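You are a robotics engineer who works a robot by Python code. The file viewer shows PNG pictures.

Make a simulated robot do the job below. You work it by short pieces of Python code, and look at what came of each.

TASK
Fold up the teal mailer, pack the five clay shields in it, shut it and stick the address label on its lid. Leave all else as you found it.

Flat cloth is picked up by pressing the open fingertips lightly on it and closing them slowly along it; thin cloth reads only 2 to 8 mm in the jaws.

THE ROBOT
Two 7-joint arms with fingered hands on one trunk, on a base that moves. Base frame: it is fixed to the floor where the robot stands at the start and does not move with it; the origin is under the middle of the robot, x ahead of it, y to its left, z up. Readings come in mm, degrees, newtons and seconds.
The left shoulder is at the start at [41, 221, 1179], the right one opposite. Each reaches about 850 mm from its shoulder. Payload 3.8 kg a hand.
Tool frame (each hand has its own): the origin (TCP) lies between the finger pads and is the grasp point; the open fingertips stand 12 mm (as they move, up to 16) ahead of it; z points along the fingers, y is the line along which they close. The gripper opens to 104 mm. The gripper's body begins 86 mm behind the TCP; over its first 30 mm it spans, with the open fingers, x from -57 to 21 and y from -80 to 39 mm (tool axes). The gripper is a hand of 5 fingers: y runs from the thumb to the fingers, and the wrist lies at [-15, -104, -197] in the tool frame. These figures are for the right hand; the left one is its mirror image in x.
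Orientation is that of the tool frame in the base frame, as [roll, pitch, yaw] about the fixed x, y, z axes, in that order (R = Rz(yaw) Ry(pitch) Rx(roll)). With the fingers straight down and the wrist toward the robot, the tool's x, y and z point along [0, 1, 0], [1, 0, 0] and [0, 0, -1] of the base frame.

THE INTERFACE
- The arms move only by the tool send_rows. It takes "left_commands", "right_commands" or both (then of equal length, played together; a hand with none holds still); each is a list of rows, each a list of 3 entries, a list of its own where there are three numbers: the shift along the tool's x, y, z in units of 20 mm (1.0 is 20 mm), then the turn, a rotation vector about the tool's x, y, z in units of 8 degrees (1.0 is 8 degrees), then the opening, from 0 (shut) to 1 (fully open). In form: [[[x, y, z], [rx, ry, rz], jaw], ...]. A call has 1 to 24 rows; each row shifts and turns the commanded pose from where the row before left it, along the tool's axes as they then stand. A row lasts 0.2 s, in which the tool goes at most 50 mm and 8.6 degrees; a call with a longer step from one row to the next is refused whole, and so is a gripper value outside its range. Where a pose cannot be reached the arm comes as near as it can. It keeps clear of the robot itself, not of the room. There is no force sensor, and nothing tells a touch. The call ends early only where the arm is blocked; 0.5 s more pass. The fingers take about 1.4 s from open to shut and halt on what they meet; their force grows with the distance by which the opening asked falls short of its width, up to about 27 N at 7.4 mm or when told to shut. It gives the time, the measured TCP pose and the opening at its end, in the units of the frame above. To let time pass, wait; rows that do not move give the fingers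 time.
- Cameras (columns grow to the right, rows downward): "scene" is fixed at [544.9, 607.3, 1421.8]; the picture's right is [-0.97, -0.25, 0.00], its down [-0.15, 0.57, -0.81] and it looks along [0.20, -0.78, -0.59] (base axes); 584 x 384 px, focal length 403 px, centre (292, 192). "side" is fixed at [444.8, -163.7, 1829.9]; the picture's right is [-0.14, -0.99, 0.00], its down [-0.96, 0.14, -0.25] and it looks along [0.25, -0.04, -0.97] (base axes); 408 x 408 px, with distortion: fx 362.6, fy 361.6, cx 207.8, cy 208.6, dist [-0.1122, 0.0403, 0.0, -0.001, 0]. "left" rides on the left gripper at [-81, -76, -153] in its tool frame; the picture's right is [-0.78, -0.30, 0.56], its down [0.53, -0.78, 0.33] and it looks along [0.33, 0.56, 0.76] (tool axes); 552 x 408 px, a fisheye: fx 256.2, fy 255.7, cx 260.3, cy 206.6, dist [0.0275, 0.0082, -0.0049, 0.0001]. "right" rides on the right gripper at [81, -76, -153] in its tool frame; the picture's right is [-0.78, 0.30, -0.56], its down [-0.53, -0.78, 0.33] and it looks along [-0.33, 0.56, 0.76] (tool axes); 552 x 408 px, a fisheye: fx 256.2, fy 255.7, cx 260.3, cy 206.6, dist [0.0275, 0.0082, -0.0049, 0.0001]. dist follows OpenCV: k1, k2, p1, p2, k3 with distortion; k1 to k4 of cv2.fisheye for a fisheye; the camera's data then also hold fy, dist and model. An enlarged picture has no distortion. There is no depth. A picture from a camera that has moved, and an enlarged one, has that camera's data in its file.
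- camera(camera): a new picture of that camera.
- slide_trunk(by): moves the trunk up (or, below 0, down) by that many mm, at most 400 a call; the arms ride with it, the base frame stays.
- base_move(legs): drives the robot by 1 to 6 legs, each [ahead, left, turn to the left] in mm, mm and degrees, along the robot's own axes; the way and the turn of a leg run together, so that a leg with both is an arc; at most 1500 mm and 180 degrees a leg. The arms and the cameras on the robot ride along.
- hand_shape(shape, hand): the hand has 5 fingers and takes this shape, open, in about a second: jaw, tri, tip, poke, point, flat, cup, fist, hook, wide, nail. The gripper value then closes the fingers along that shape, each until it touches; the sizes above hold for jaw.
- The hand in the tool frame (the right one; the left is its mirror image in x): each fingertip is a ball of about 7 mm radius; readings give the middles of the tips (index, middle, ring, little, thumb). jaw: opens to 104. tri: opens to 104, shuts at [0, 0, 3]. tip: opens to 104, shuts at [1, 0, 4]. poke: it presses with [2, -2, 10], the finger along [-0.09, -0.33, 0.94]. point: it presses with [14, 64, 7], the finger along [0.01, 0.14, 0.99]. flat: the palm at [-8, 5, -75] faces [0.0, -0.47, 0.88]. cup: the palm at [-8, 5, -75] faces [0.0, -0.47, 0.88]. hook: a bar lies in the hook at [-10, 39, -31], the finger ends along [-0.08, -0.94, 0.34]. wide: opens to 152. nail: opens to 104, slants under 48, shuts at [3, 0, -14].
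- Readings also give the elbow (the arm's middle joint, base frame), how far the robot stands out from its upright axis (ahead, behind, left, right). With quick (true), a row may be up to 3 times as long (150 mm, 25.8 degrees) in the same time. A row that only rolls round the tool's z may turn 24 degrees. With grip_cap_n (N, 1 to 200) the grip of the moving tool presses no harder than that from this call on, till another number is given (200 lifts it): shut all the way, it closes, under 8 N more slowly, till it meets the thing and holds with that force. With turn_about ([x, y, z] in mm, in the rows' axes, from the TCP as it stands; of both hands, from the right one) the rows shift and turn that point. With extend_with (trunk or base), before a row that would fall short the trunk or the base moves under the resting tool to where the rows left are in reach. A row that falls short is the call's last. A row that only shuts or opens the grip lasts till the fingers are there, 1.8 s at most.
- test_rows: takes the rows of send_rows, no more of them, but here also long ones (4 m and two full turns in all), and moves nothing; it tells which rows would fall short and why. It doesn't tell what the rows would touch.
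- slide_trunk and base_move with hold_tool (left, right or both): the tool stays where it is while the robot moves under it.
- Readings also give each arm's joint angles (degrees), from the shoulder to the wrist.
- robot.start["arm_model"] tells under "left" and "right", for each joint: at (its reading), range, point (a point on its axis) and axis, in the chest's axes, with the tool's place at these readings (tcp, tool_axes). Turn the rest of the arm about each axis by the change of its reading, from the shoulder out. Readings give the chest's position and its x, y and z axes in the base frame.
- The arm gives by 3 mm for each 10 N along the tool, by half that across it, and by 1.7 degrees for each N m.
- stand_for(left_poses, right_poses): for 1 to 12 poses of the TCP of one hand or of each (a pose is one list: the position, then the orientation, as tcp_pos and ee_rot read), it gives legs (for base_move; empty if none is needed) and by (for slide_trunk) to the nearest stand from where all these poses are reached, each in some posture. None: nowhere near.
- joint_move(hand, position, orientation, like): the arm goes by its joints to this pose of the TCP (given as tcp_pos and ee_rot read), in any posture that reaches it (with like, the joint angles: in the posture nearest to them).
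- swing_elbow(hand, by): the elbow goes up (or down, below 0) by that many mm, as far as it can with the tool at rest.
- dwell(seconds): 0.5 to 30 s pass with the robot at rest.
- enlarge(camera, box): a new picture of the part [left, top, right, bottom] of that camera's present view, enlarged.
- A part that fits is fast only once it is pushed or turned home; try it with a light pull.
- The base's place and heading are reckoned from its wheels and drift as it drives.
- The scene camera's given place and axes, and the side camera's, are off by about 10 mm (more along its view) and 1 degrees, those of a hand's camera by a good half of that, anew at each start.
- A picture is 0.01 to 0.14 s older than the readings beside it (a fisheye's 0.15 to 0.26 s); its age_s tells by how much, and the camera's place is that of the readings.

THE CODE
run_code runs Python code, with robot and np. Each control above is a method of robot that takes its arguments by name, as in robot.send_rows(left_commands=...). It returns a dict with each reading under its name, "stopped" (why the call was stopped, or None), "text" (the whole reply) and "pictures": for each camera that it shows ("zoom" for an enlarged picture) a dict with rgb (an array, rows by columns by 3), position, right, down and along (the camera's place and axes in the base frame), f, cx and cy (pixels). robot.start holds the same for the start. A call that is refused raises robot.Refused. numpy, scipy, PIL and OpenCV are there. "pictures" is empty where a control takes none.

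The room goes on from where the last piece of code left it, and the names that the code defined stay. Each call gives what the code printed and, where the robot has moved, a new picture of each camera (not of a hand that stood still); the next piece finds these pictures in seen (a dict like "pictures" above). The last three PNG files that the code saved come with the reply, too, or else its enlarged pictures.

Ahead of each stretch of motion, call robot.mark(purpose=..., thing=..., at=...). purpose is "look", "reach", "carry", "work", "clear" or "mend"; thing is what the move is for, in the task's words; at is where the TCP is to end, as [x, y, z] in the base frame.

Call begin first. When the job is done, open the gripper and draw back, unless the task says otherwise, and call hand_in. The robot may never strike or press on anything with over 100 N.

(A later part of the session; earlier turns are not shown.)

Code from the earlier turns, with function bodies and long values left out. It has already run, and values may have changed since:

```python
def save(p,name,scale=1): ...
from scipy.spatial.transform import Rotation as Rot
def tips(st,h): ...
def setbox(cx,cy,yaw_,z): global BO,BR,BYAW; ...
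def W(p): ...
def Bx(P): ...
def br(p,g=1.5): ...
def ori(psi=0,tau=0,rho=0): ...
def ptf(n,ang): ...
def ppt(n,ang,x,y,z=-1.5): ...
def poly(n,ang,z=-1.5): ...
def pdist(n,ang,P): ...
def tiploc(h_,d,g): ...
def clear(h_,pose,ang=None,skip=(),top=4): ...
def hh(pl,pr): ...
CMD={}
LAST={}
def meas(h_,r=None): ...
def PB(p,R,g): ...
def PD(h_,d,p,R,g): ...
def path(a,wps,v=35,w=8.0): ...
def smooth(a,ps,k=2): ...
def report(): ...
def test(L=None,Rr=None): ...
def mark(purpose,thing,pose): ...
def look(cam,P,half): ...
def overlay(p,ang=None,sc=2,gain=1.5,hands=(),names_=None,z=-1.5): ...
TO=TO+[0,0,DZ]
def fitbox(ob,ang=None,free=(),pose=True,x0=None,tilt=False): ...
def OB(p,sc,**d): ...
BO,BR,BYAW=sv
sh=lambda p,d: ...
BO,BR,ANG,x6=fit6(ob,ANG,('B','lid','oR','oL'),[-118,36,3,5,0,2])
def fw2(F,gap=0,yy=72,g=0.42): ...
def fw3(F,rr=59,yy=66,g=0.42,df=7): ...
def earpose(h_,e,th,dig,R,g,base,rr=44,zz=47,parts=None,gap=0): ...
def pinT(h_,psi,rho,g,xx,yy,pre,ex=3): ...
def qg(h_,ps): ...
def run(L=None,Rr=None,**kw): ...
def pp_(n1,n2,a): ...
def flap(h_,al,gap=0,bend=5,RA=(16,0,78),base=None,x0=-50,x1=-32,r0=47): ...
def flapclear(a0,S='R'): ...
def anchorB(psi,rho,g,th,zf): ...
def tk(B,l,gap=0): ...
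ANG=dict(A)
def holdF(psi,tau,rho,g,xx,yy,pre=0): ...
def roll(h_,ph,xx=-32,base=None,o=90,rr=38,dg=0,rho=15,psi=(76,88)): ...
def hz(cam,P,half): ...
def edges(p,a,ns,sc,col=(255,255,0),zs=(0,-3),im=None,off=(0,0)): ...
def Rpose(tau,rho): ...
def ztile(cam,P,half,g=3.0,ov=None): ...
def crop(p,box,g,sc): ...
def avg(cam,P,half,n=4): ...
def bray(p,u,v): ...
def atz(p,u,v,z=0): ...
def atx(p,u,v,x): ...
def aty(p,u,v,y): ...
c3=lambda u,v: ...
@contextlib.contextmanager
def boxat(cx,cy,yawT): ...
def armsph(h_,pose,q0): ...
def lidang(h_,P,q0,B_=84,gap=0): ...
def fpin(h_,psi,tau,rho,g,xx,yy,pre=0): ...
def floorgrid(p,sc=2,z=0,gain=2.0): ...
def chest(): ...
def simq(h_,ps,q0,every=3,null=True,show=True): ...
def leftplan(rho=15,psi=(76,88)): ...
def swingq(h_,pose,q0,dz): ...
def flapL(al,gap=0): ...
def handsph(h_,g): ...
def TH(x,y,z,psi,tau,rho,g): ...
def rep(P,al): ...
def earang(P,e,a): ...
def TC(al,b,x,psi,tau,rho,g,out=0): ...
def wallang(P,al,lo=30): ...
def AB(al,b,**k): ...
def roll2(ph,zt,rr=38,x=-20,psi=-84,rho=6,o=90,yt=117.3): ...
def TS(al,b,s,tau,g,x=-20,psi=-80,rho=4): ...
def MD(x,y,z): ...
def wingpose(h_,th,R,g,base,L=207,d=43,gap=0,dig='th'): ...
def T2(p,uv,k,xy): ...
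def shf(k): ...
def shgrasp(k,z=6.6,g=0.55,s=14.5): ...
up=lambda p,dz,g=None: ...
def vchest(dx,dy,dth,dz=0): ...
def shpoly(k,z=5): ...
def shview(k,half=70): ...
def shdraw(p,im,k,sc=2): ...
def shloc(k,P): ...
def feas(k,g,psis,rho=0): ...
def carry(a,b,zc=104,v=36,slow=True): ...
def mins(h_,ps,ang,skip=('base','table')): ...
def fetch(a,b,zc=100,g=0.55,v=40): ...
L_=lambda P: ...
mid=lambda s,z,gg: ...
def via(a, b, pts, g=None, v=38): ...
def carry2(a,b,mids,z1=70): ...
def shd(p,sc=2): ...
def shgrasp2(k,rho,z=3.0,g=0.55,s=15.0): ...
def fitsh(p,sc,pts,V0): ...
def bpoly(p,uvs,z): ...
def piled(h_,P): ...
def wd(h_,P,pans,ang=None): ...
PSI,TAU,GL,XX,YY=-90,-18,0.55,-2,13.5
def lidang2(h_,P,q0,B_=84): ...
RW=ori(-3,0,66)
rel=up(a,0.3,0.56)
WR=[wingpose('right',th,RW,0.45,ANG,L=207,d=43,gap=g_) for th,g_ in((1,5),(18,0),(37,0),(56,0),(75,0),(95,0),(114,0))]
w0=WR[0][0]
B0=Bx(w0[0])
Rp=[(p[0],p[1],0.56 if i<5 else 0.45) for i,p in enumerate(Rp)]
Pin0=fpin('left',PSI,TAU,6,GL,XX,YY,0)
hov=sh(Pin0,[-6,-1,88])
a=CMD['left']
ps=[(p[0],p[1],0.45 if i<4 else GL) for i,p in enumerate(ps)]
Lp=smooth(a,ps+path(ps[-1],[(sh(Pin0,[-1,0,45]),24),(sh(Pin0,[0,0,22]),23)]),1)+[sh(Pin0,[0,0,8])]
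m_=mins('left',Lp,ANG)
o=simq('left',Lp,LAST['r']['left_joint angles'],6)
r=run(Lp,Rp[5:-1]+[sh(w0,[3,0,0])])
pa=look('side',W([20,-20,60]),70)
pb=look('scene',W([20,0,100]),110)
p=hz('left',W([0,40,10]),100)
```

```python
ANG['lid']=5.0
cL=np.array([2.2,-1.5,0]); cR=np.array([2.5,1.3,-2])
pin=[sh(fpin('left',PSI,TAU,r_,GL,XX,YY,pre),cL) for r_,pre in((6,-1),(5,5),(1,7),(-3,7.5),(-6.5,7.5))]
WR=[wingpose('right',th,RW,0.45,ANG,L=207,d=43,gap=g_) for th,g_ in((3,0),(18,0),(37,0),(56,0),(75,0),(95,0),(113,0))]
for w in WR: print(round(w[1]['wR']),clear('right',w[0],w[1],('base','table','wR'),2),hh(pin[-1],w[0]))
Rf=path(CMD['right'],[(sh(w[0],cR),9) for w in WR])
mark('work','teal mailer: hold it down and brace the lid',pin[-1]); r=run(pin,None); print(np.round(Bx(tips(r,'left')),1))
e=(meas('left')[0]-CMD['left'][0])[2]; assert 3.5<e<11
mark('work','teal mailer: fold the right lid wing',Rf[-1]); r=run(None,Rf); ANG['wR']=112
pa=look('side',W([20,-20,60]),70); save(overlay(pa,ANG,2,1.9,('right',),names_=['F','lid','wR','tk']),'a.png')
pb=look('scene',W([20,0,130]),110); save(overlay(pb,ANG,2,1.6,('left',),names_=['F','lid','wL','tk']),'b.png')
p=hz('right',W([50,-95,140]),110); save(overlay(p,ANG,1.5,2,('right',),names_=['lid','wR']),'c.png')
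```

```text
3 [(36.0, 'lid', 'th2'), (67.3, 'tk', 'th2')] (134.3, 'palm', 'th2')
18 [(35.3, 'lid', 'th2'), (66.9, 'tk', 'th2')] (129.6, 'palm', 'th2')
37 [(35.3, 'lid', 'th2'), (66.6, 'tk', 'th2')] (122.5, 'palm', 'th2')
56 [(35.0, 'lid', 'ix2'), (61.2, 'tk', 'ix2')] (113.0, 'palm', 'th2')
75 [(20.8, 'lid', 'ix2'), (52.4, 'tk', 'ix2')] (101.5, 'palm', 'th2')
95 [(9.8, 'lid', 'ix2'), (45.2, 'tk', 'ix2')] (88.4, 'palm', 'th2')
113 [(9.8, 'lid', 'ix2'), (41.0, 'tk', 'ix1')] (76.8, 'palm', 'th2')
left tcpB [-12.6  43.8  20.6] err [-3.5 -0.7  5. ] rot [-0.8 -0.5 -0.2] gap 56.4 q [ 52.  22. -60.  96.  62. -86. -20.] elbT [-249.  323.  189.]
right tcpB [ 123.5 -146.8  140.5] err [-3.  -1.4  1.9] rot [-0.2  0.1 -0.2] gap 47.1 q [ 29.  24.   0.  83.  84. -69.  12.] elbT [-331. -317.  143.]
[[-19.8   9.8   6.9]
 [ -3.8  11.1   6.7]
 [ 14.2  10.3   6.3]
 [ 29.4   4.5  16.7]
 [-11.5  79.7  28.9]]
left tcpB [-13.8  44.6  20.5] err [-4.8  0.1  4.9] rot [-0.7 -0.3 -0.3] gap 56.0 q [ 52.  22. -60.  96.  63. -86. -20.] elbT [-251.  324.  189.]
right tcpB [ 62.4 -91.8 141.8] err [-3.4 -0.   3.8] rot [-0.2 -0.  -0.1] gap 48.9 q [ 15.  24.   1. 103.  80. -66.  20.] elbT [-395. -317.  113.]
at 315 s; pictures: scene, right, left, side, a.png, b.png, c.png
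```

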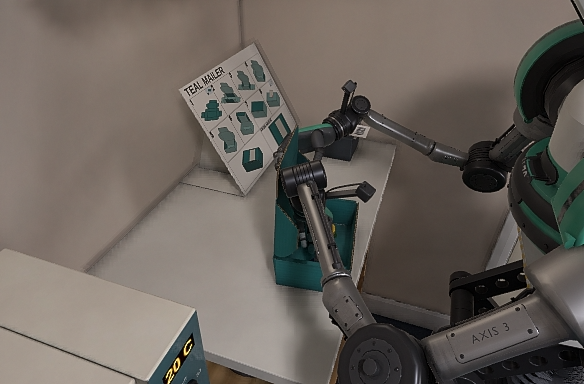

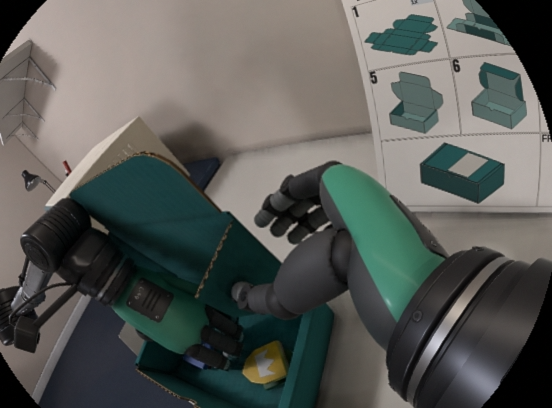

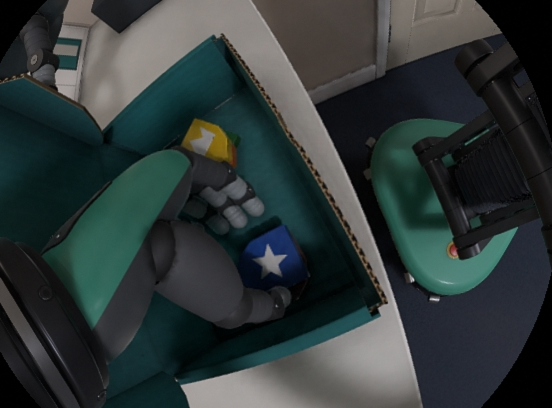

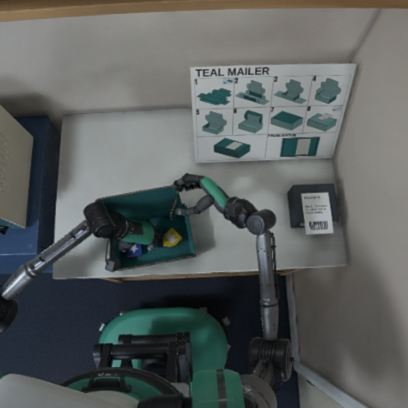

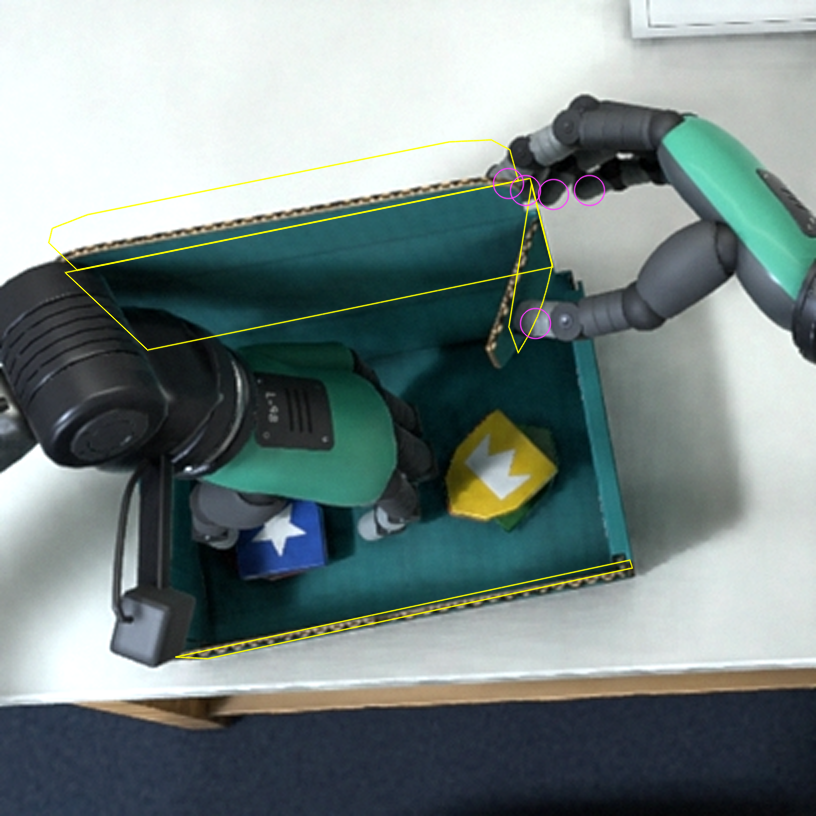

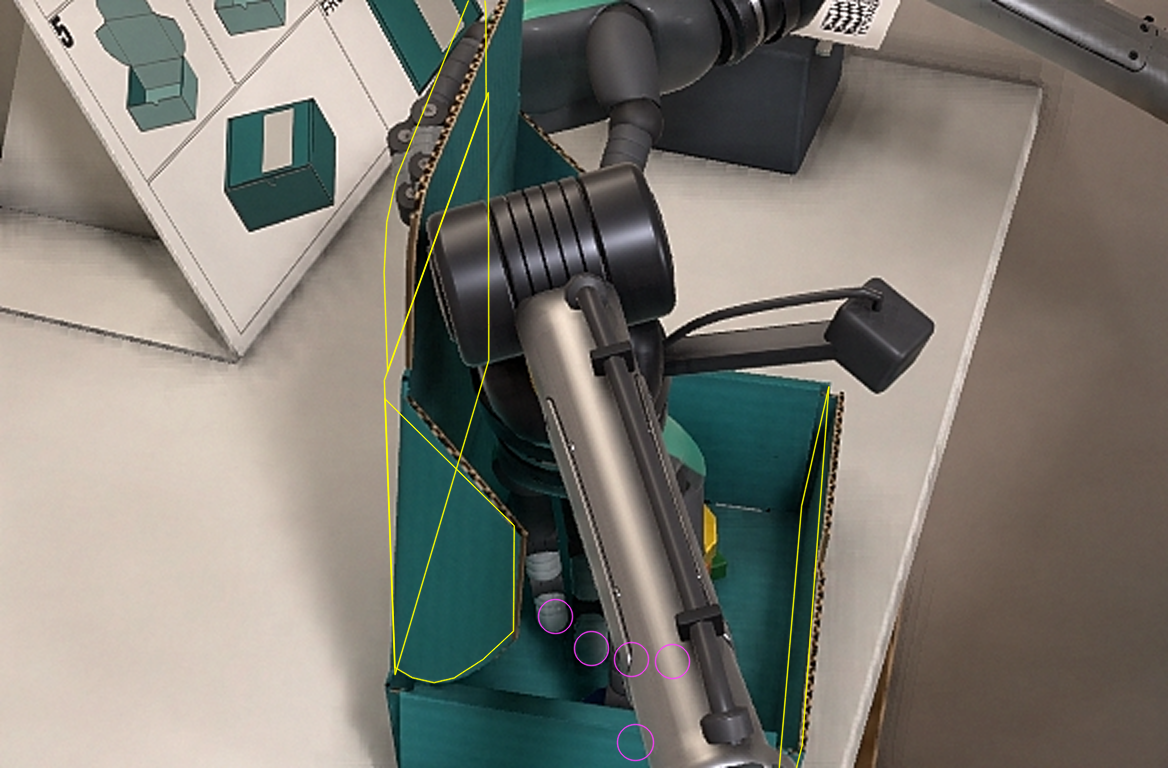

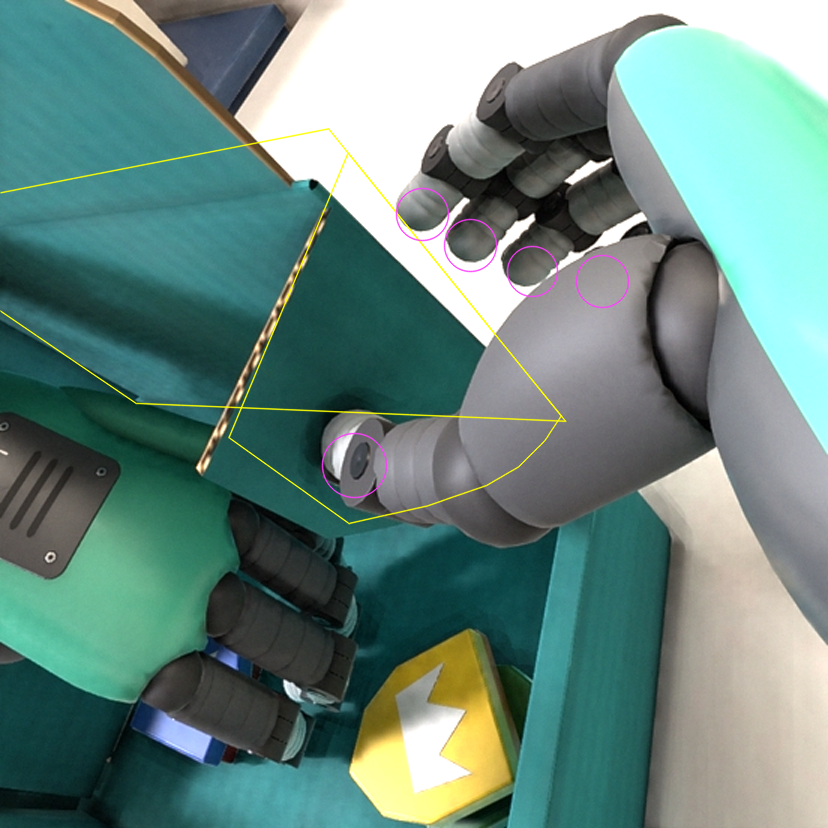

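```python
ob=OB(pa,2,fRm=(633,574),wRm=(490,350))+[(pa,('wR',192,-156,-1.5),499/2,367/2),(pb,('wL',237,156,-1.5),525/2,533/2),(pb,('wL',192,156,-1.5),517/2,636/2)]+OB(pb,2,fRm=(841,394),lidL=(405,376),bL=(393,686))
ob+=[(p,('wR',237,-156,-1.5),201/1.5,470/1.5),(p,('lid',264.5,-98,-1.5),318/1.5,184/1.5)]
x,A=fitbox(ob,ANG,('lid','wL','wR'))
setbox(x[0],x[1],x[2],TO[2]); ANG.update(A); save(overlay(pa,ANG,2,1.9,names_=['F','lid','wR','tk','oR']),'a.png')
def tuckpose(h_,T,tt,tau,g,yy=10,r=43,psi=0):
    a=dict(ANG,lid=T-ANG['B'],tk=tt); R=ori(psi,tau,0); return PB(ppt('tk',a,264.5+r,yy)-R@[0,0,3.5],R,g),a
KF=[(91,0,4),(88,12,25),(86,35,42),(84,60,57),(83,85,70),(82,105,80),(82,119,86)]
TK=[tuckpose('left',T,tt,tau,0.0) for T,tt,tau in KF]
for P,a in TK: print(np.round(Bx(P[0])),clear('left',P,a,('base','table','tk'),2),round(wd('left',(P[0],P[1],0.03),['tk'],a),1))
o=simq('left',[t[0] for t in TK],[50,30,-50,110,30,-90,-30],1)
```

```text
centre T [-76.8 -29.8  -0. ] yawT 7.43 pitch 0.0 {'lid': 8.2, 'wL': 55.0, 'wR': 123.1} res [-2.2  0.4  0.7 -1.8  0.9 -0.8  0.1 -0.1 -0.1  0.1  1.3 -1.1  2.1  0.8 -1.  -0.8 -1.2 -0.1 -0.1 -0.7]
[ 71.  10. 242.] [(34.9, 'lid', 'ix2'), (72.9, 'wL', 'lt2')] 0.1
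[ 70.  10. 241.] [(33.7, 'lid', 'th2'), (73.8, 'wL', 'lt2')] -1.5
[ 59.  10. 235.] [(34.2, 'lid', 'th2'), (72.9, 'wL', 'lt2')] -0.3
[ 50.  10. 222.] [(34.9, 'lid', 'ix2'), (70.9, 'wL', 'lt2')] 0.1
[ 45.  10. 205.] [(33.6, 'lid', 'md2'), (67.1, 'wL', 'lt2')] -0.1
[ 46.  10. 190.] [(32.3, 'lid', 'md2'), (62.9, 'wL', 'lt2')] -1.7
[ 49.  10. 179.] [(29.0, 'lid', 'th2'), (39.8, 'F', 'flange')] -3.8
0 [ 71.  10. 242.] [  57.   -3.  -43.  105.    2. -114.   50.] dq 80 e 13 elb [-224.  210.  208.]
1 [ 70.  10. 241.] [  52.    5.  -55.  116.  -15. -108.   55.] dq 17 e 0 elb [-241.  242.  183.]
2 [ 59.  10. 235.] [ 43.   8. -63. 120. -37. -98.  57.] dq 22 e 0 elb [-276.  258.  149.]
3 [ 50.  10. 222.] [ 34.  11. -68. 119. -59. -87.  65.] dq 22 e 0 elb [-315.  273.  122.]
4 [ 45.  10. 205.] [ 29.  13. -70. 112. -78. -80.  76.] dq 19 e 0 elb [-342.  283.  109.]
5 [ 46.  10. 190.] [ 27.  13. -71. 104. -92. -78.  88.] dq 14 e 0 elb [-352.  284.  105.]
6 [ 49.  10. 179.] [  26.   13.  -71.   97. -100.  -79.   95.] dq 8 e 0 elb [-354.  281.  104.]
at 315 s; pictures: a.png
```

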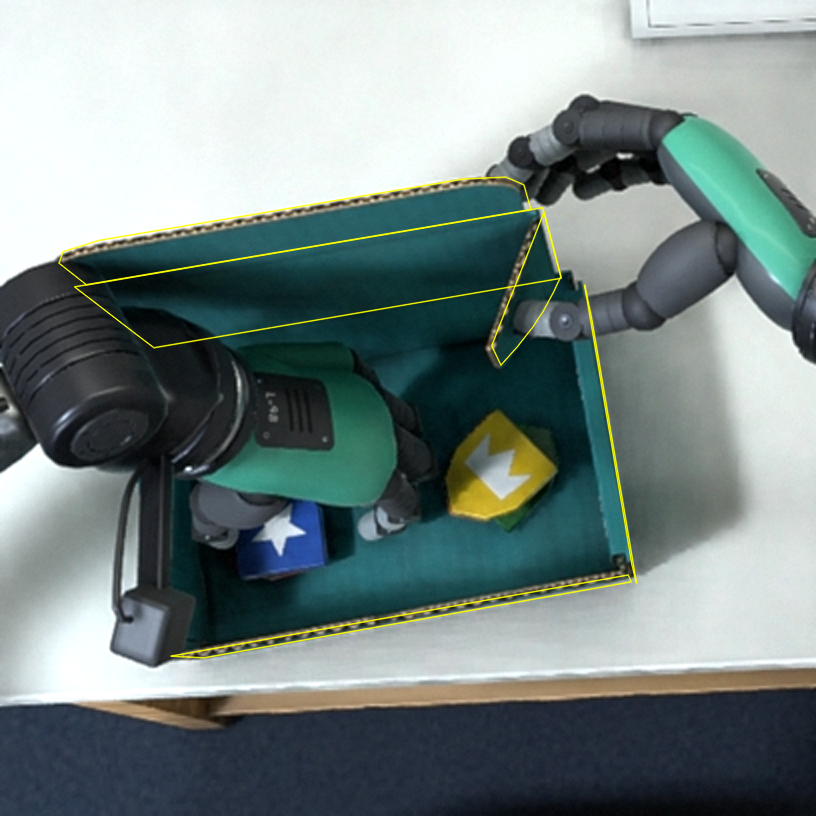

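```python
Ab=dict(ANG,wR=60,lid=7)
Rb=path(CMD['right'],[(sh(wingpose('right',th,RW,0.45,Ab,L=207,d=43,gap=g_)[0],cR),12) for th,g_ in((100,0),(80,0),(62,0),(60,17))]); print([np.round(Bx(p[0])).tolist() for p in Rb])
un=[sh(fpin('left',PSI,TAU,r_,GL,XX,YY,pre),cL) for r_,pre in((-2,5),(3,1))]
T0,_=tuckpose('left',91,0,22,0.36); Bt=Bx(T0[0])
ps=path(un[-1],[(sh(un[-1],[-2,0,50]),25),(sh(hov,[0,0,0]),36),(PB([-32,38,200],ori(-45,12,3),0.45),36),(PB([-5,18,275],ori(-10,28,0),0.36),34),(PB([Bt[0]-22,10,Bt[2]+48],ori(0,25,0),0.36),26),(PB([Bt[0]-5,10,Bt[2]+32],ori(0,22,0),0.36),20)])
ps=[(p[0],p[1],GL if i<5 else 0.36) for i,p in enumerate(ps)]
Lp=un+smooth(un[-1],ps,1); print(len(Lp),mins('left',Lp[2:],Ab),min(piled('left',p) for p in Lp)); o=simq('left',Lp+[T0],LAST['r']['left_joint angles'],2)
print(np.round(Bx(Lp[-1][0]+np.array([tiploc('left',d,.36) for d in('ix','th')])@Lp[-1][1].T)))
test(Lp+[T0]+[t[0] for t in TK[2:]],None)
```

```text
[[67.0, -95.0, 137.0], [62.0, -102.0, 136.0], [64.0, -109.0, 136.0], [65.0, -117.0, 137.0], [69.0, -123.0, 137.0], [72.0, -128.0, 137.0], [77.0, -136.0, 137.0], [82.0, -144.0, 137.0]]
24 [((14.0, 'iL', 'th2'), 0), ((14.0, 'iL', 'th2'), 1), ((17.2, 'iL', 'th2'), 2), ((21.5, 'tk', 'th2'), 21)] (4.9, 3, 'th2')
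0 [-10.  44.  17.] [ 56.  24. -66.  98.  62. -82. -19.] dq 6 e 0 elb [-244.  335.  202.]
2 [-12.  44.  37.] [ 62.  27. -72. 104.  62. -79. -13.] dq 4 e 0 elb [-232.  349.  227.]
4 [-14.  45.  71.] [ 69.  28. -75. 106.  67. -78.  -9.] dq 4 e 0 elb [-219.  356.  258.]
6 [-19.  44. 108.] [ 76.  30. -78. 111.  70. -78.  -2.] dq 4 e 0 elb [-211.  365.  289.]
8 [-23.  43. 135.] [ 79.  35. -78. 119.  65. -73.  13.] dq 8 e 0 elb [-219.  389.  303.]
10 [-26.  41. 161.] [ 79.  40. -76. 127.  57. -71.  29.] dq 8 e 0 elb [-229.  407.  309.]
12 [-30.  39. 187.] [ 79.  42. -75. 134.  47. -72.  47.] dq 9 e 0 elb [-236.  418.  311.]
14 [-27.  34. 215.] [ 81.  40. -77. 138.  37. -81.  64.] dq 9 e 0 elb [-226.  407.  319.]
16 [-16.  26. 245.] [ 90.  32. -82. 137.  31. -94.  81.] dq 8 e 0 elb [-202.  373.  349.]
18 [ -2.  18. 272.] [ 103.   24.  -90.  132.   34. -103.   98.] dq 8 e 0 elb [-187.  334.  408.]
20 [ 30.  13. 285.] [ 114.   20.  -96.  123.   44. -100.  105.] dq 5 e 0 elb [-192.  313.  460.]
22 [ 56.  10. 282.] [ 118.   18. -100.  116.   49.  -95.  106.] dq 2 e 0 elb [-196.  304.  476.]
24 [ 70.  10. 242.] [ 114.   18. -103.  115.   45.  -93.  107.] dq 4 e 0 elb [-188.  304.  454.]
[[ 90.   4. 280.]
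 [ 41.  10. 261.]]
left 30 every row is in reach
left fingertips at the last pose, as now bent (base frame): [[685.0, -36.0, 1020.0], [685.0, -19.0, 1020.0], [680.0, -3.0, 1022.0], [668.0, 12.0, 1024.0], [679.0, -30.0, 948.0]]
at 315 s; pictures: scene, side
```

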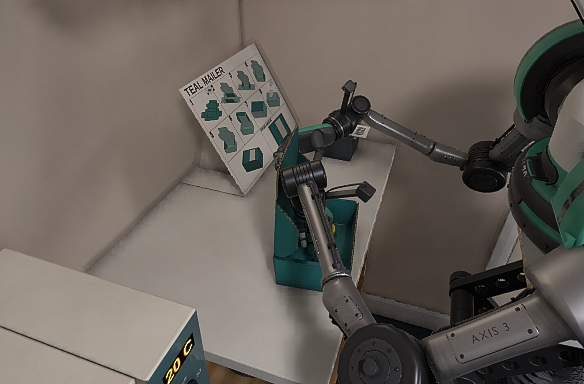

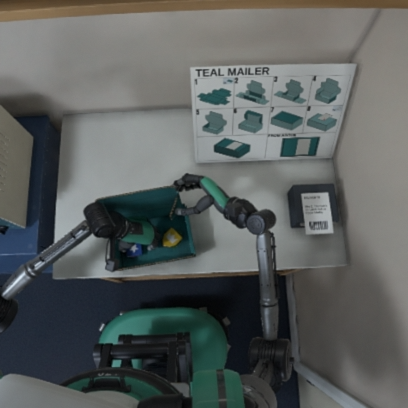

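```python
mark('clear','teal mailer: right lid wing',Rb[-1]); run(None,Rb)
mark('clear','teal mailer',Lp[5]); run(Lp[:6],None)
mark('reach','teal mailer: tuck flap',T0); r=run(Lp[6:]+[Lp[-1]],None); ANG.update(Ab); print(np.round(Bx(tips(r,'left')),1))
pa=look('side',W([20,-20,60]),70); save(overlay(pa,ANG,2,1.9,('right',),names_=['F','lid','wR','tk','oR']),'a.png')
pb=look('scene',W([20,0,160]),130); save(overlay(pb,ANG,2,1.6,('left',),names_=['F','lid','wL','tk']),'b.png')
p=hz('right',W([60,-40,190]),150); save(overlay(p,ANG,1.5,2,('left',),names_=['lid','wR','tk']),'c.png')
```

```text
left tcpB [-12.7  45.8  22.2] err [-5.   1.1  6.6] rot [-0.6 -0.5 -0.2] gap 56.7 q [ 52.  22. -60.  96.  63. -86. -20.] elbT [-249.  328.  188.]
right tcpB [  81.1 -145.2  138.8] err [-0.5 -0.8  2. ] rot [-0.2 -0.1  0. ] gap 46.9 q [ 17.  26.   5.  96.  85. -68.  16.] elbT [-382. -326.  125.]
left tcpB [-20.9  47.1  92.9] err [-4.5  2.5  3. ] rot [-0.  -0.3 -0.2] gap 57.2 q [ 56.  24. -59. 110.  57. -92. -12.] elbT [-238.  336.  211.]
right tcpB [  81.2 -146.5  138. ] err [-0.4 -2.1  1.2] rot [-0.2  0.   0. ] gap 46.9 q [ 17.  26.   5.  96.  85. -68.  16.] elbT [-385. -331.  124.]
left tcpB [ 60.9  12.8 274. ] err [-3.7  2.8  0.2] rot [-0.2 -0.3 -0.1] gap 37.6 q [  54.    0.  -50.  116.  -14. -114.   49.] elbT [-232.  221.  196.]
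right tcpB [  81.4 -146.5  137.6] err [-0.2 -2.1  0.8] rot [-0.2  0.   0. ] gap 46.9 q [ 17.  26.   5.  96.  85. -68.  15.] elbT [-385. -330.  128.]
[[ 85.9   6.4 280.2]
 [ 87.1  23.7 280.5]
 [ 85.9  40.  282.4]
 [ 82.3  55.8 296.2]
 [ 37.3  12.6 261.2]]
at 324 s; pictures: scene, right, left, side, a.png, b.png, c.png
```

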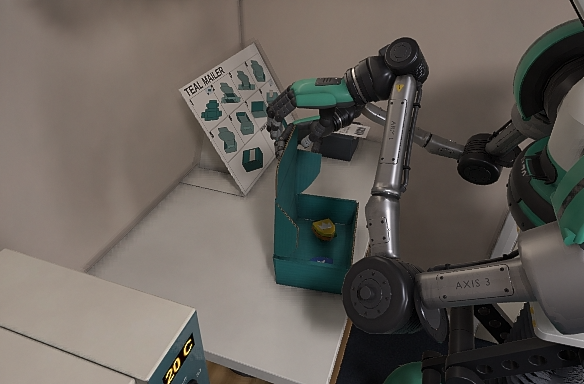

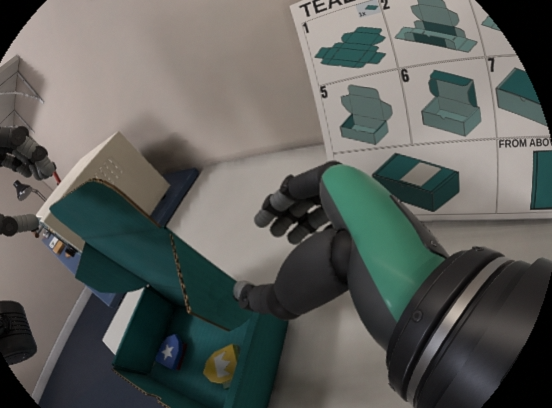

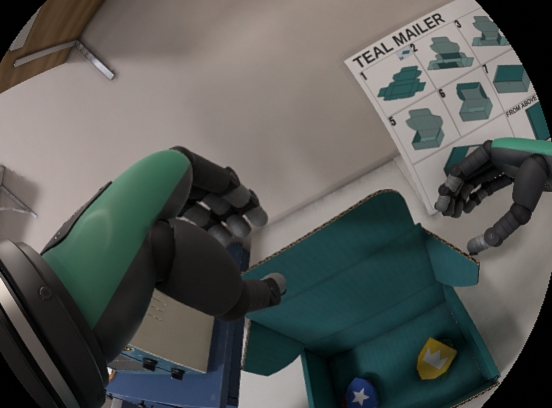

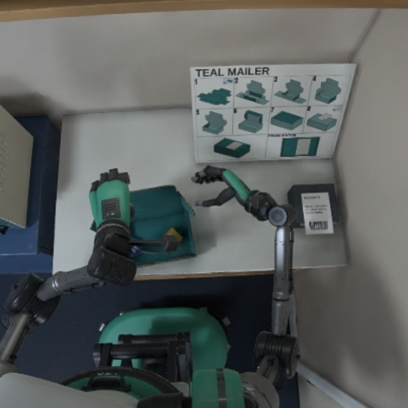

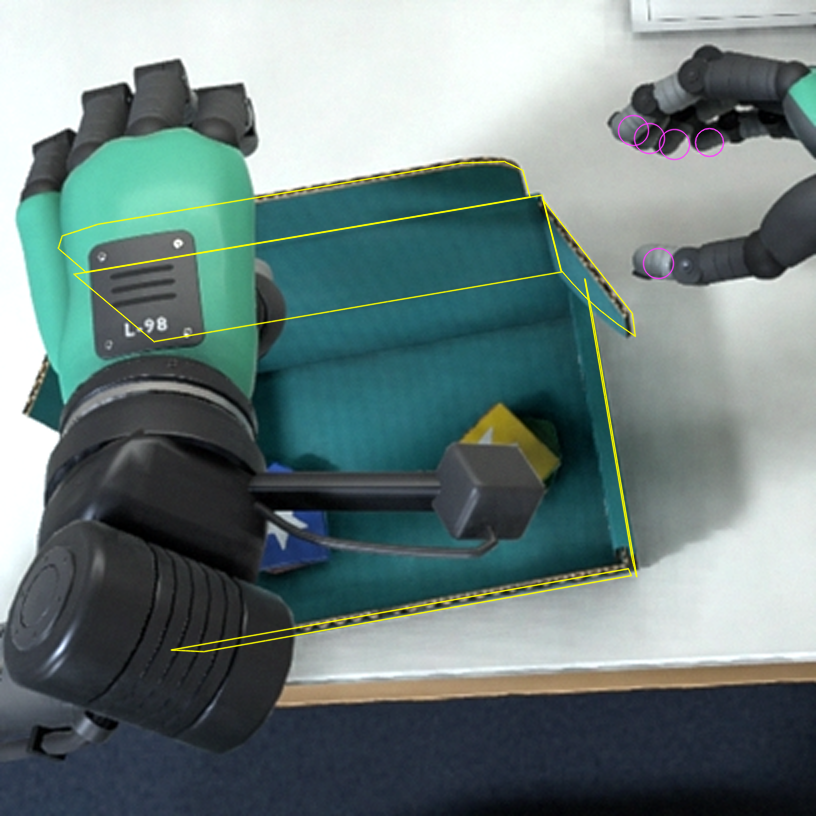

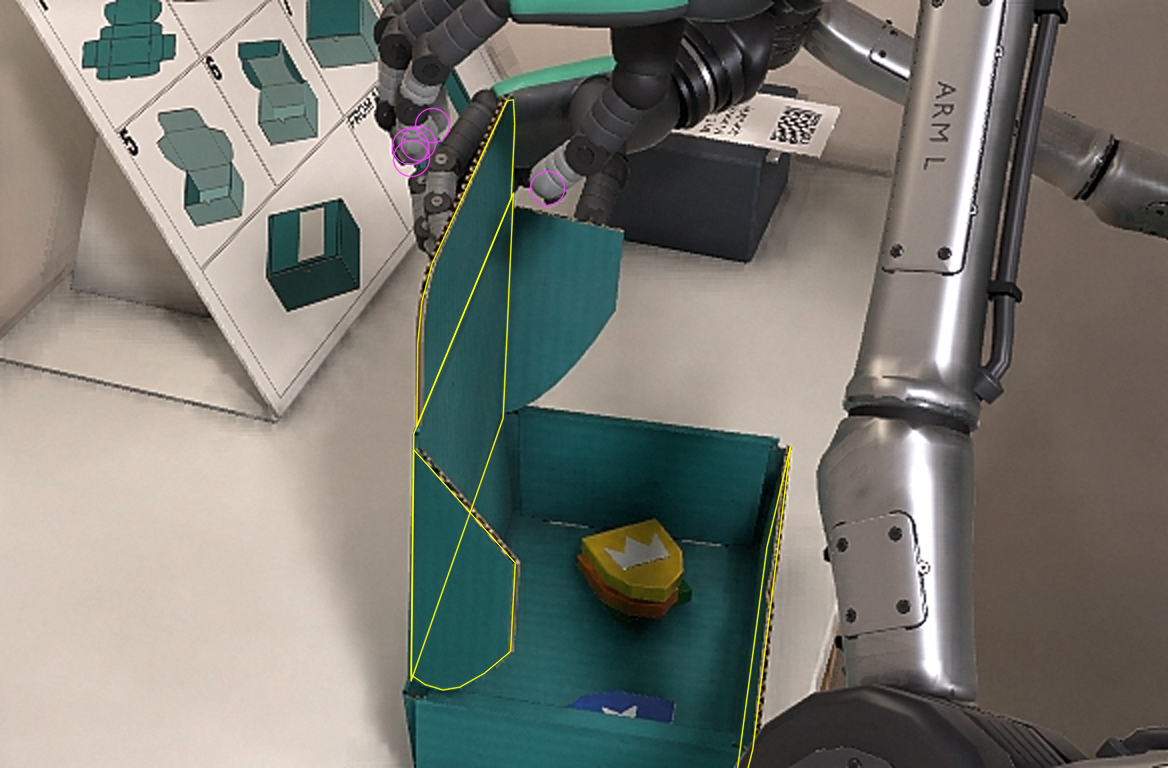

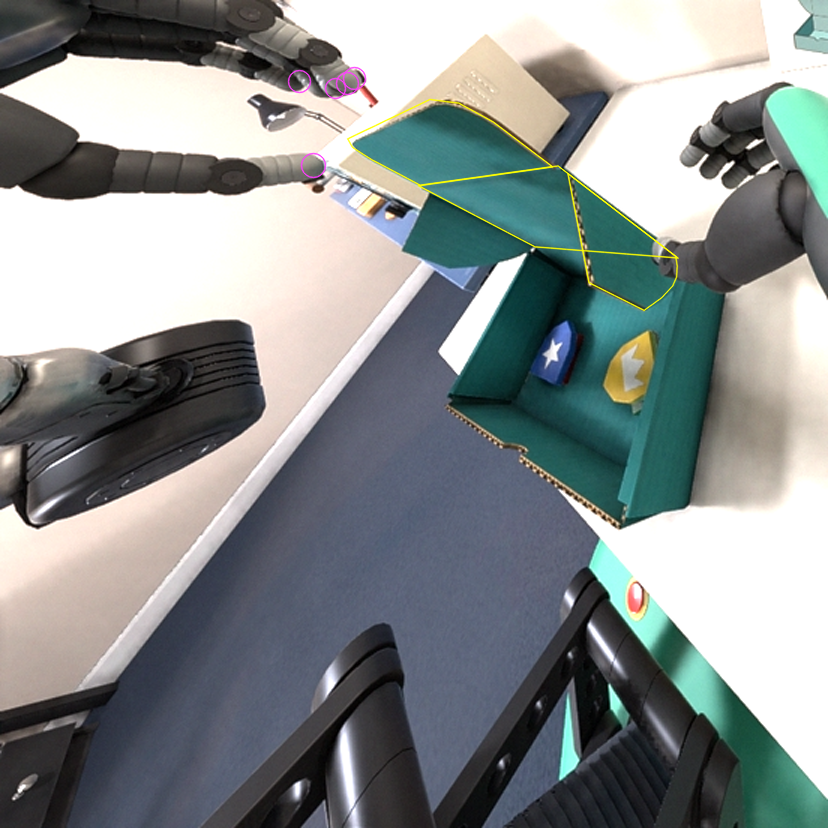

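```python
cL=np.array([3.5,-2.5,0])
T0=sh(tuckpose('left',91,0,22,0.36)[0],cL)
mark('reach','teal mailer: tuck flap',T0); run(path(CMD['left'],[(sh(T0,[-1,0,14]),18),(T0,8)]),None)
r=run([sh((T0[0],T0[1],0.0),[0,0,0])],None,grip_cap_n=15); print(np.round(Bx(tips(r,'left')),1))
KF=[(89,14,27),(87,30,38),(86,46,49),(85,62,59),(84,85,72),(83,105,82),(83,119,88)]
TK=[tuckpose('left',T,tt,tau,0.0) for T,tt,tau in KF]; TKp=[sh(t[0],cL+[0,0,-1]) for t in TK]
mark('work','teal mailer: fold the tuck flap',TKp[-1]); r=run(path(CMD['left'],[(p,8) for p in TKp[:3]],w=6),None); Ac=TK[2][1]
pb=look('scene',W([20,0,150]),120); save(overlay(pb,Ac,2,1.6,names_=['F','lid','wL','tk']),'b.png')
p=hz('right',W([50,-20,170]),130); save(overlay(p,Ac,1.5,2,names_=['F','lid','wR','tk']),'c.png')
```

```text
left tcpB [ 68.1   8.1 244.1] err [-5.   0.6  2.3] rot [-0.2 -0.3 -0.2] gap 37.6 q [  50.    2.  -52.  115.  -15. -109.   52.] elbT [-243.  231.  179.]
right tcpB [  81.2 -146.5  137.8] err [-0.4 -2.1  1. ] rot [-0.2  0.   0. ] gap 46.9 q [ 17.  26.   5.  96.  85. -68.  15.] elbT [-385. -330.  128.]
left tcpB [ 68.4   8.1 243.7] err [-4.7  0.6  1.9] rot [-0.  -0.  -0.2] gap 0.0 q [  50.    2.  -52.  115.  -15. -109.   51.] elbT [-243.  231.  179.]
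right tcpB [  81.2 -146.5  137.9] err [-0.4 -2.1  1.1] rot [-0.2  0.   0. ] gap 46.9 q [ 17.  26.   5.  96.  85. -68.  15.] elbT [-385. -330.  128.]
[[ 72.2   1.4 241. ]
 [ 71.9  20.  242.4]
 [ 71.8  34.8 244.4]
 [ 68.9  49.9 257.4]
 [ 59.4   7.7 238.3]]
left tcpB [ 48.5   8.5 235.1] err [-6.7  1.   6.5] rot [-0.  -0.3 -0.3] gap 0.0 q [ 48.  13. -72. 121. -41. -99.  65.] elbT [-261.  278.  163.]
right tcpB [  81.4 -145.9  137.9] err [-0.2 -1.5  1.1] rot [-0.2  0.   0. ] gap 46.9 q [ 17.  26.   5.  96.  85. -68.  15.] elbT [-385. -330.  128.]
at 329 s; pictures: scene, left, side, b.png, c.png
```

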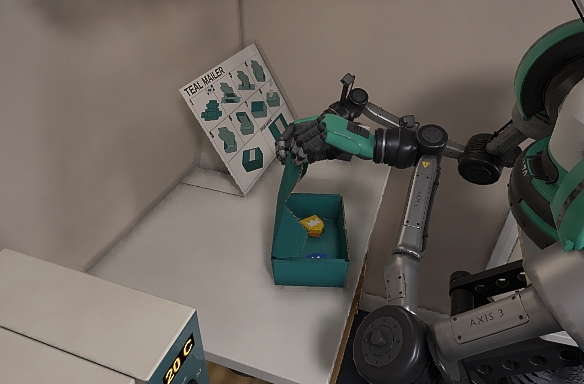

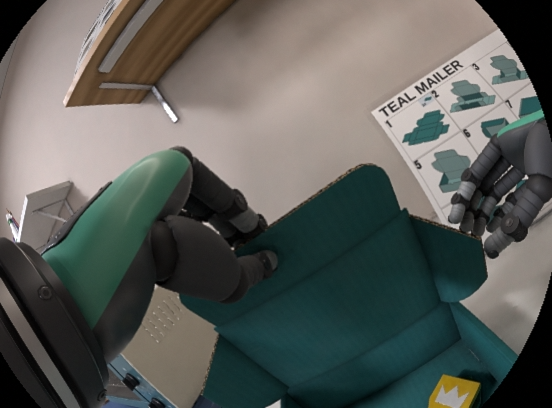

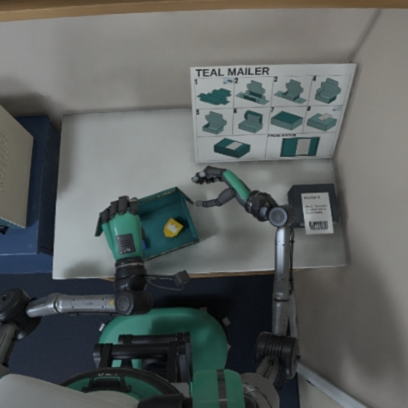

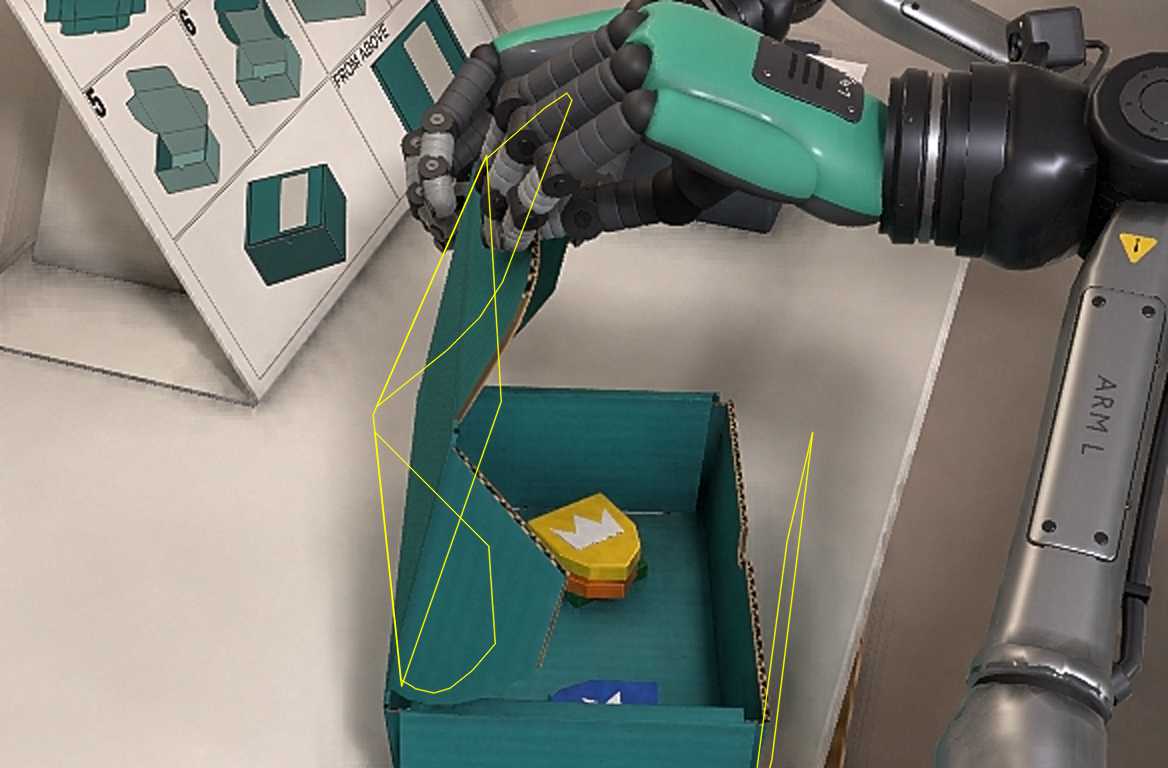

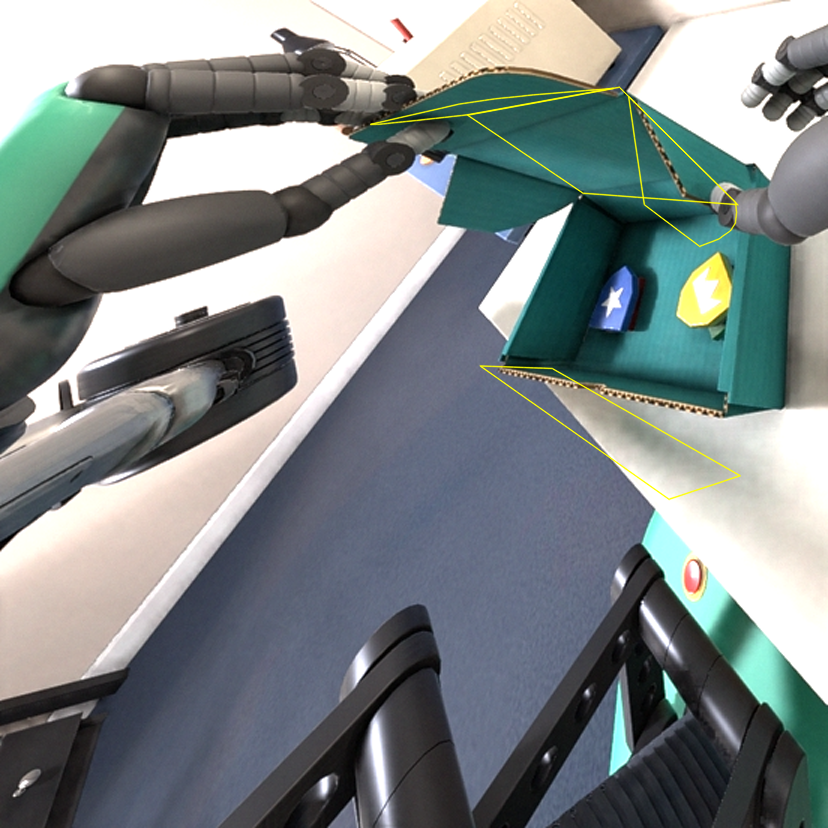

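```python
pa=avg('side',W([10,-20,60]),60,2); save(br(pa,2.0),'a.png',2.4)
pb2=avg('scene',W([20,40,90]),110,2); save(br(pb2,1.7),'b.png',2)
pl=hz('left',W([60,-30,150]),140); save(br(pl,2.2),'c.png',1.5); print(np.round(Bx(tips(LAST['r'],'left')),1))
```

```text
[[ 55.5   1.9 235.8]
 [ 53.   19.4 235.4]
 [ 49.2  35.6 237.2]
 [ 42.7  51.8 245.8]
 [ 43.8   7.3 226.6]]
at 329 s; pictures: a.png, b.png, c.png
```

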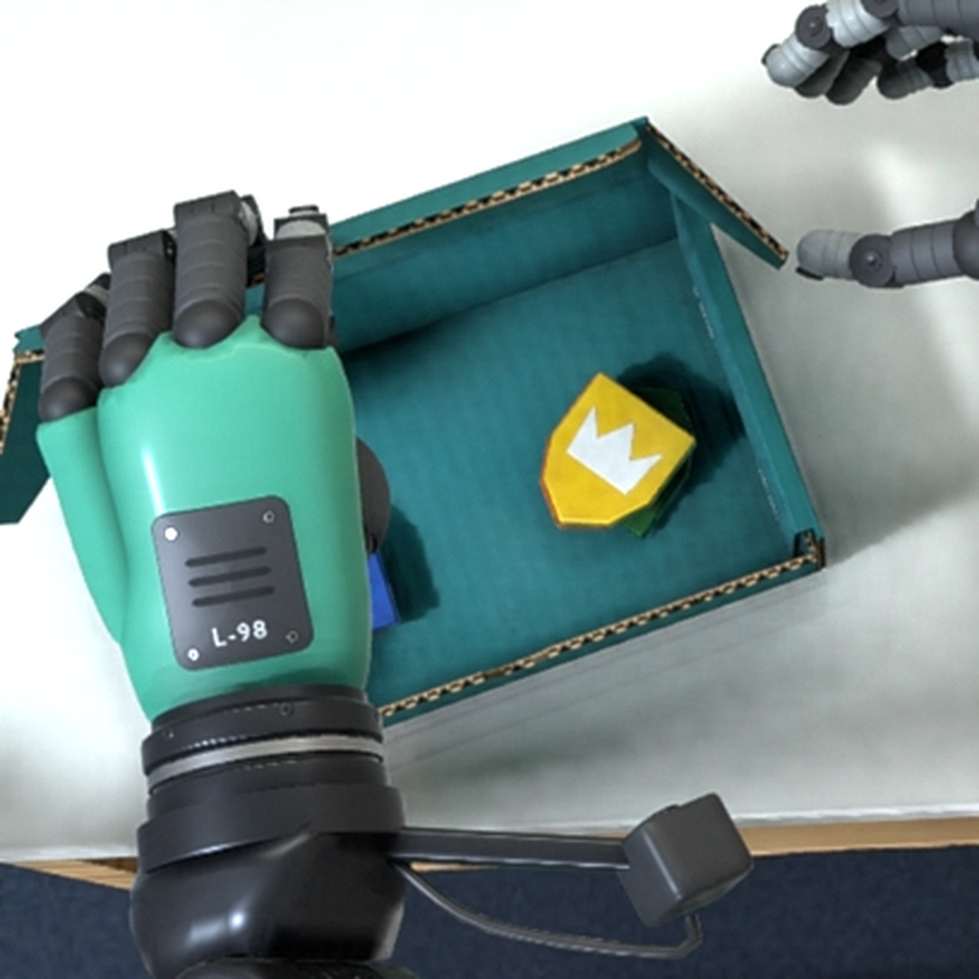

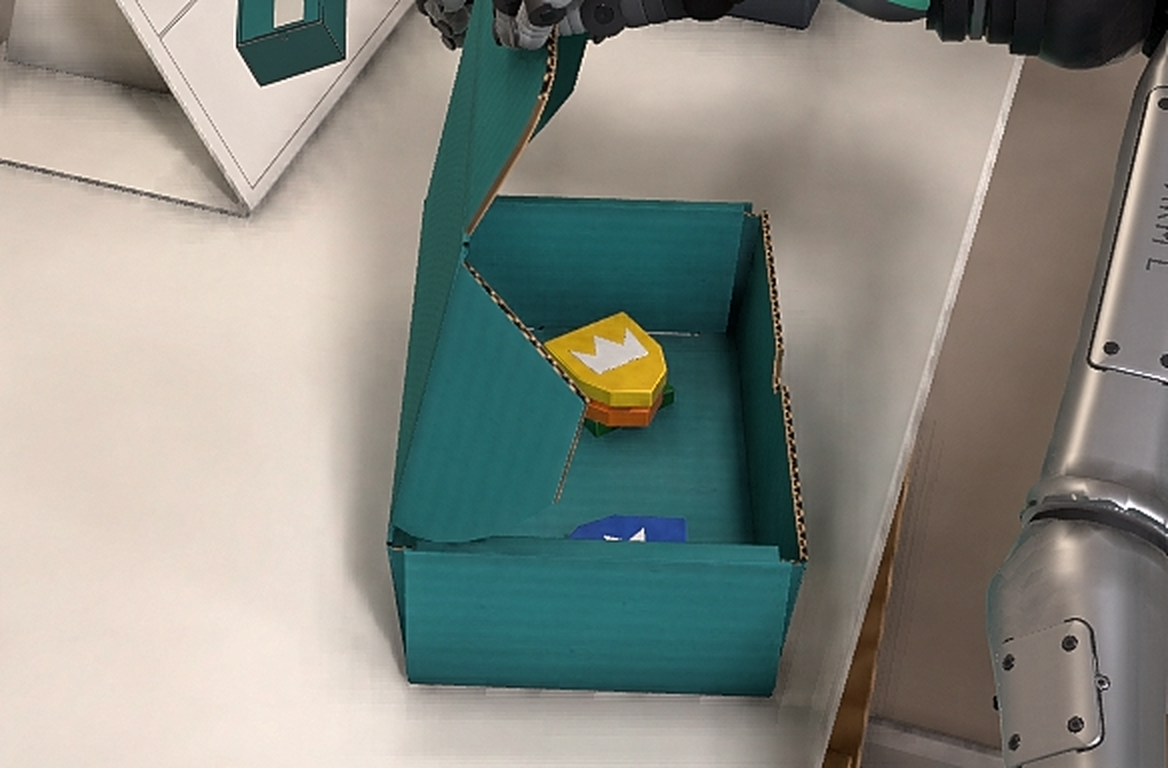

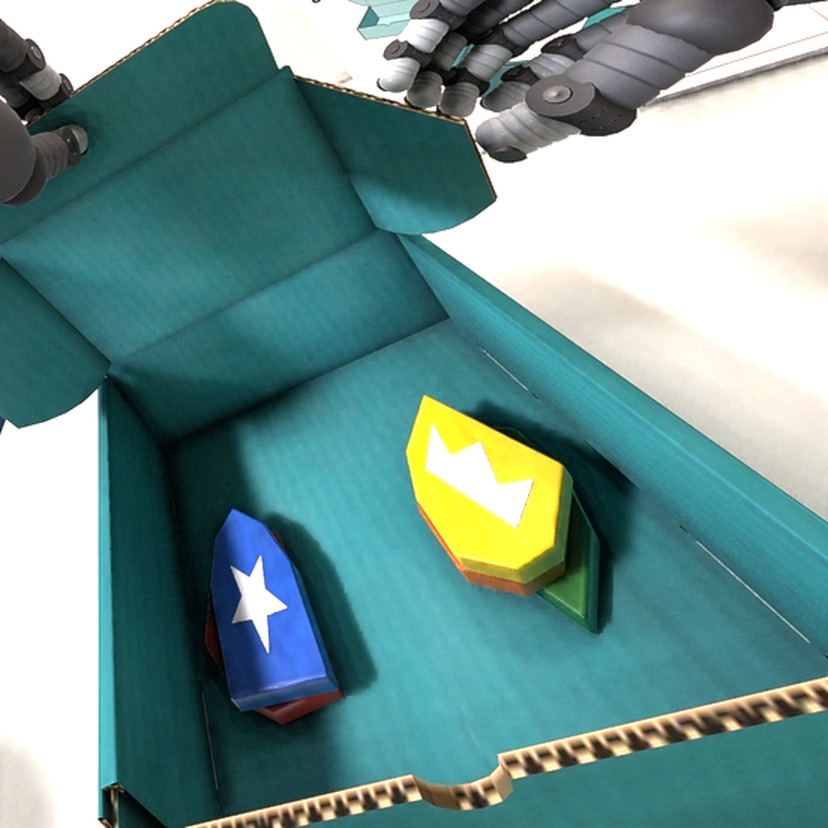

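```python
OLD=(BO.copy(),BYAW)
ob=OB(pa,2.4,fRm=(822,563),wRm=(784,258),lidR=(645,120))
ob+=OB(pb2,2,fRm=(765,213),fLm=(804,561),bL=(389,544),lidL=(466,243),wLm=(585,404),oLB0=(408,682),oLF00=(772,695))+[(pb2,('wL',192,156,-1.5),556/2,501/2),(pb2,('tk',303,93,-1.5),527/2,143/2)]
ob+=[(pl,('wR',237,-156,0),466/1.5,121/1.5),(pl,('wR',192,-156,0),495/1.5,197/1.5),(pl,('lid',264.5,-98,0),288/1.5,69/1.5),(pl,('tk',325,-71,0),215/1.5,2/1.5)]
x,A=fitbox(ob,dict(ANG,tk=20),('lid','wL','wR','tk','B','F'),tilt=True); print(x[:5],BO,BYAW)
```

```text
centre T [-53.8 -34.8  -0.9] yawT 17.06 pitch -1.0 {'lid': 16.3, 'wL': 53.1, 'wR': 62.0, 'tk': 18.9, 'B': 83.6, 'F': 85.2} res [ 1.1 -1.3  3.3 -0.6  3.6  0.4  0.8 -0.2  0.1  0.   1.1 -1.   1.2 -0.3 -0.3 -1.3 -0.1 -1.7  0.   0.5 -0.9 -0.4 -0.   2.2 -1.5  0.9 -0.6  1.6  0.1 -1.9 -5.
  5.4]
[657.4 -50.6  11.7  -1.   -0.9] [635.  -43.5 804.2] 2.0941855066729245
at 329 s; pictures: none, as the robot has not moved
```

```python
x,A=fitbox(ob[:-1],dict(ANG,tk=20),('lid','wL','wR','tk')); setbox(x[0],x[1],x[2],TO[2]); ANG.update(A)
save(overlay(pa,ANG,2.4,2.0,('right',),names_=['F','lid','wR','tk','sR']),'a.png'); save(overlay(pb2,ANG,2,1.7,names_=['F','lid','wL','tk','sR','oL']),'b.png')
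report(); print(np.round(poly('sR',ANG,-3),1))
Rt,tt_=ptf('tk',ANG); print('grip on tuck',np.round((Bx(tips(LAST['r'],'left'))-tt_)@Rt-[264.5,0,0],1))
print(clear('right',(*meas('right'),0.45),ANG,('base','table'),2))
Lend=tuckpose('left',84,119,88,0.0,r=37)[0]; Lmid=tuckpose('left',86,55,50,0.0,r=37)[0]; res=[]
for psi in(0,20,40,60,80):
  for tau in(15,25,35):
    for rho in(0,15,30,45):
      for g in(0.2,0.45):
        P=PD('right','th',[-38,-104.5,78.5],ori(psi,tau,rho),g); S,N=handsph('right',g); k=[i for i,n in enumerate(N) if not n.startswith('th2')]; Q=Bx(P[0]+S[k,:3]@P[1].T)
        d=min((pdist(n,ANG,Q)-S[k,3]).min() for n in('F','oR','iR','sR','wR','lid','tk'))
        res.append((round(np.degrees(Rot.from_matrix(CMD['right'][1].T@P[1]).magnitude())),round(d,1),psi,tau,rho,g,min(hh(Lend,P)[0],hh(Lmid,P)[0],hh(CMD['left'],P)[0])))
for r_ in sorted(r for r in res if r[1]>8 and r[6]>20)[:14]: print(r_)
```

```text
centre T [-55.3 -33.6   0. ] yawT 16.78 pitch -0.0 {'lid': 16.7, 'wL': 54.4, 'wR': 60.4, 'tk': 17.9} res [-0.9 -1.2  3.1 -0.7  2.5  1.2  0.9 -0.8 -0.8 -0.2  0.9  0.1  0.5  0.7 -0.1 -0.8  0.4 -0.6  0.9  0.6 -0.5  0.1 -1.4  2.7 -1.7  0.8 -0.6  1.5 -0.8 -0.9]
left tcpB [ 29.8  10.3 235.1] err [-6.5  2.1  6.5] rot [-0.  -0.3 -0.3] gap 0.0 q [ 48.  13. -72. 121. -41. -99.  65.] elbT [-261.  278.  163.]
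right tcpB [  37.2 -147.4  137.9] err [-0.4 -1.5  1.1] rot [-0.2  0.   0. ] gap 46.9 q [ 17.  26.   5.  96.  85. -68.  15.] elbT [-385. -330.  128.]
[[ -63.5 -108.5   68.5]
 [  63.5 -108.5   68.5]
 [  63.5 -102.2   68.5]
 [ -63.5 -102.2   68.5]]
grip on tuck [[ 44.    2.6  -9.5]
 [ 43.4  20.3  -9.6]
 [ 45.6  36.9  -9.6]
 [ 54.9  53.9 -10.3]
 [ 41.    9.8   4.3]]
[(3.3, 'wR', 'th2'), (42.6, 'lid', 'ix2')]
(33, np.float64(9.6), 0, 35, 45, 0.2, 32.1)
(44, np.float64(10.5), 0, 35, 30, 0.2, 24.3)
(102, np.float64(8.5), 80, 15, 0, 0.45, 21.7)
at 329 s; pictures: a.png, b.png
```

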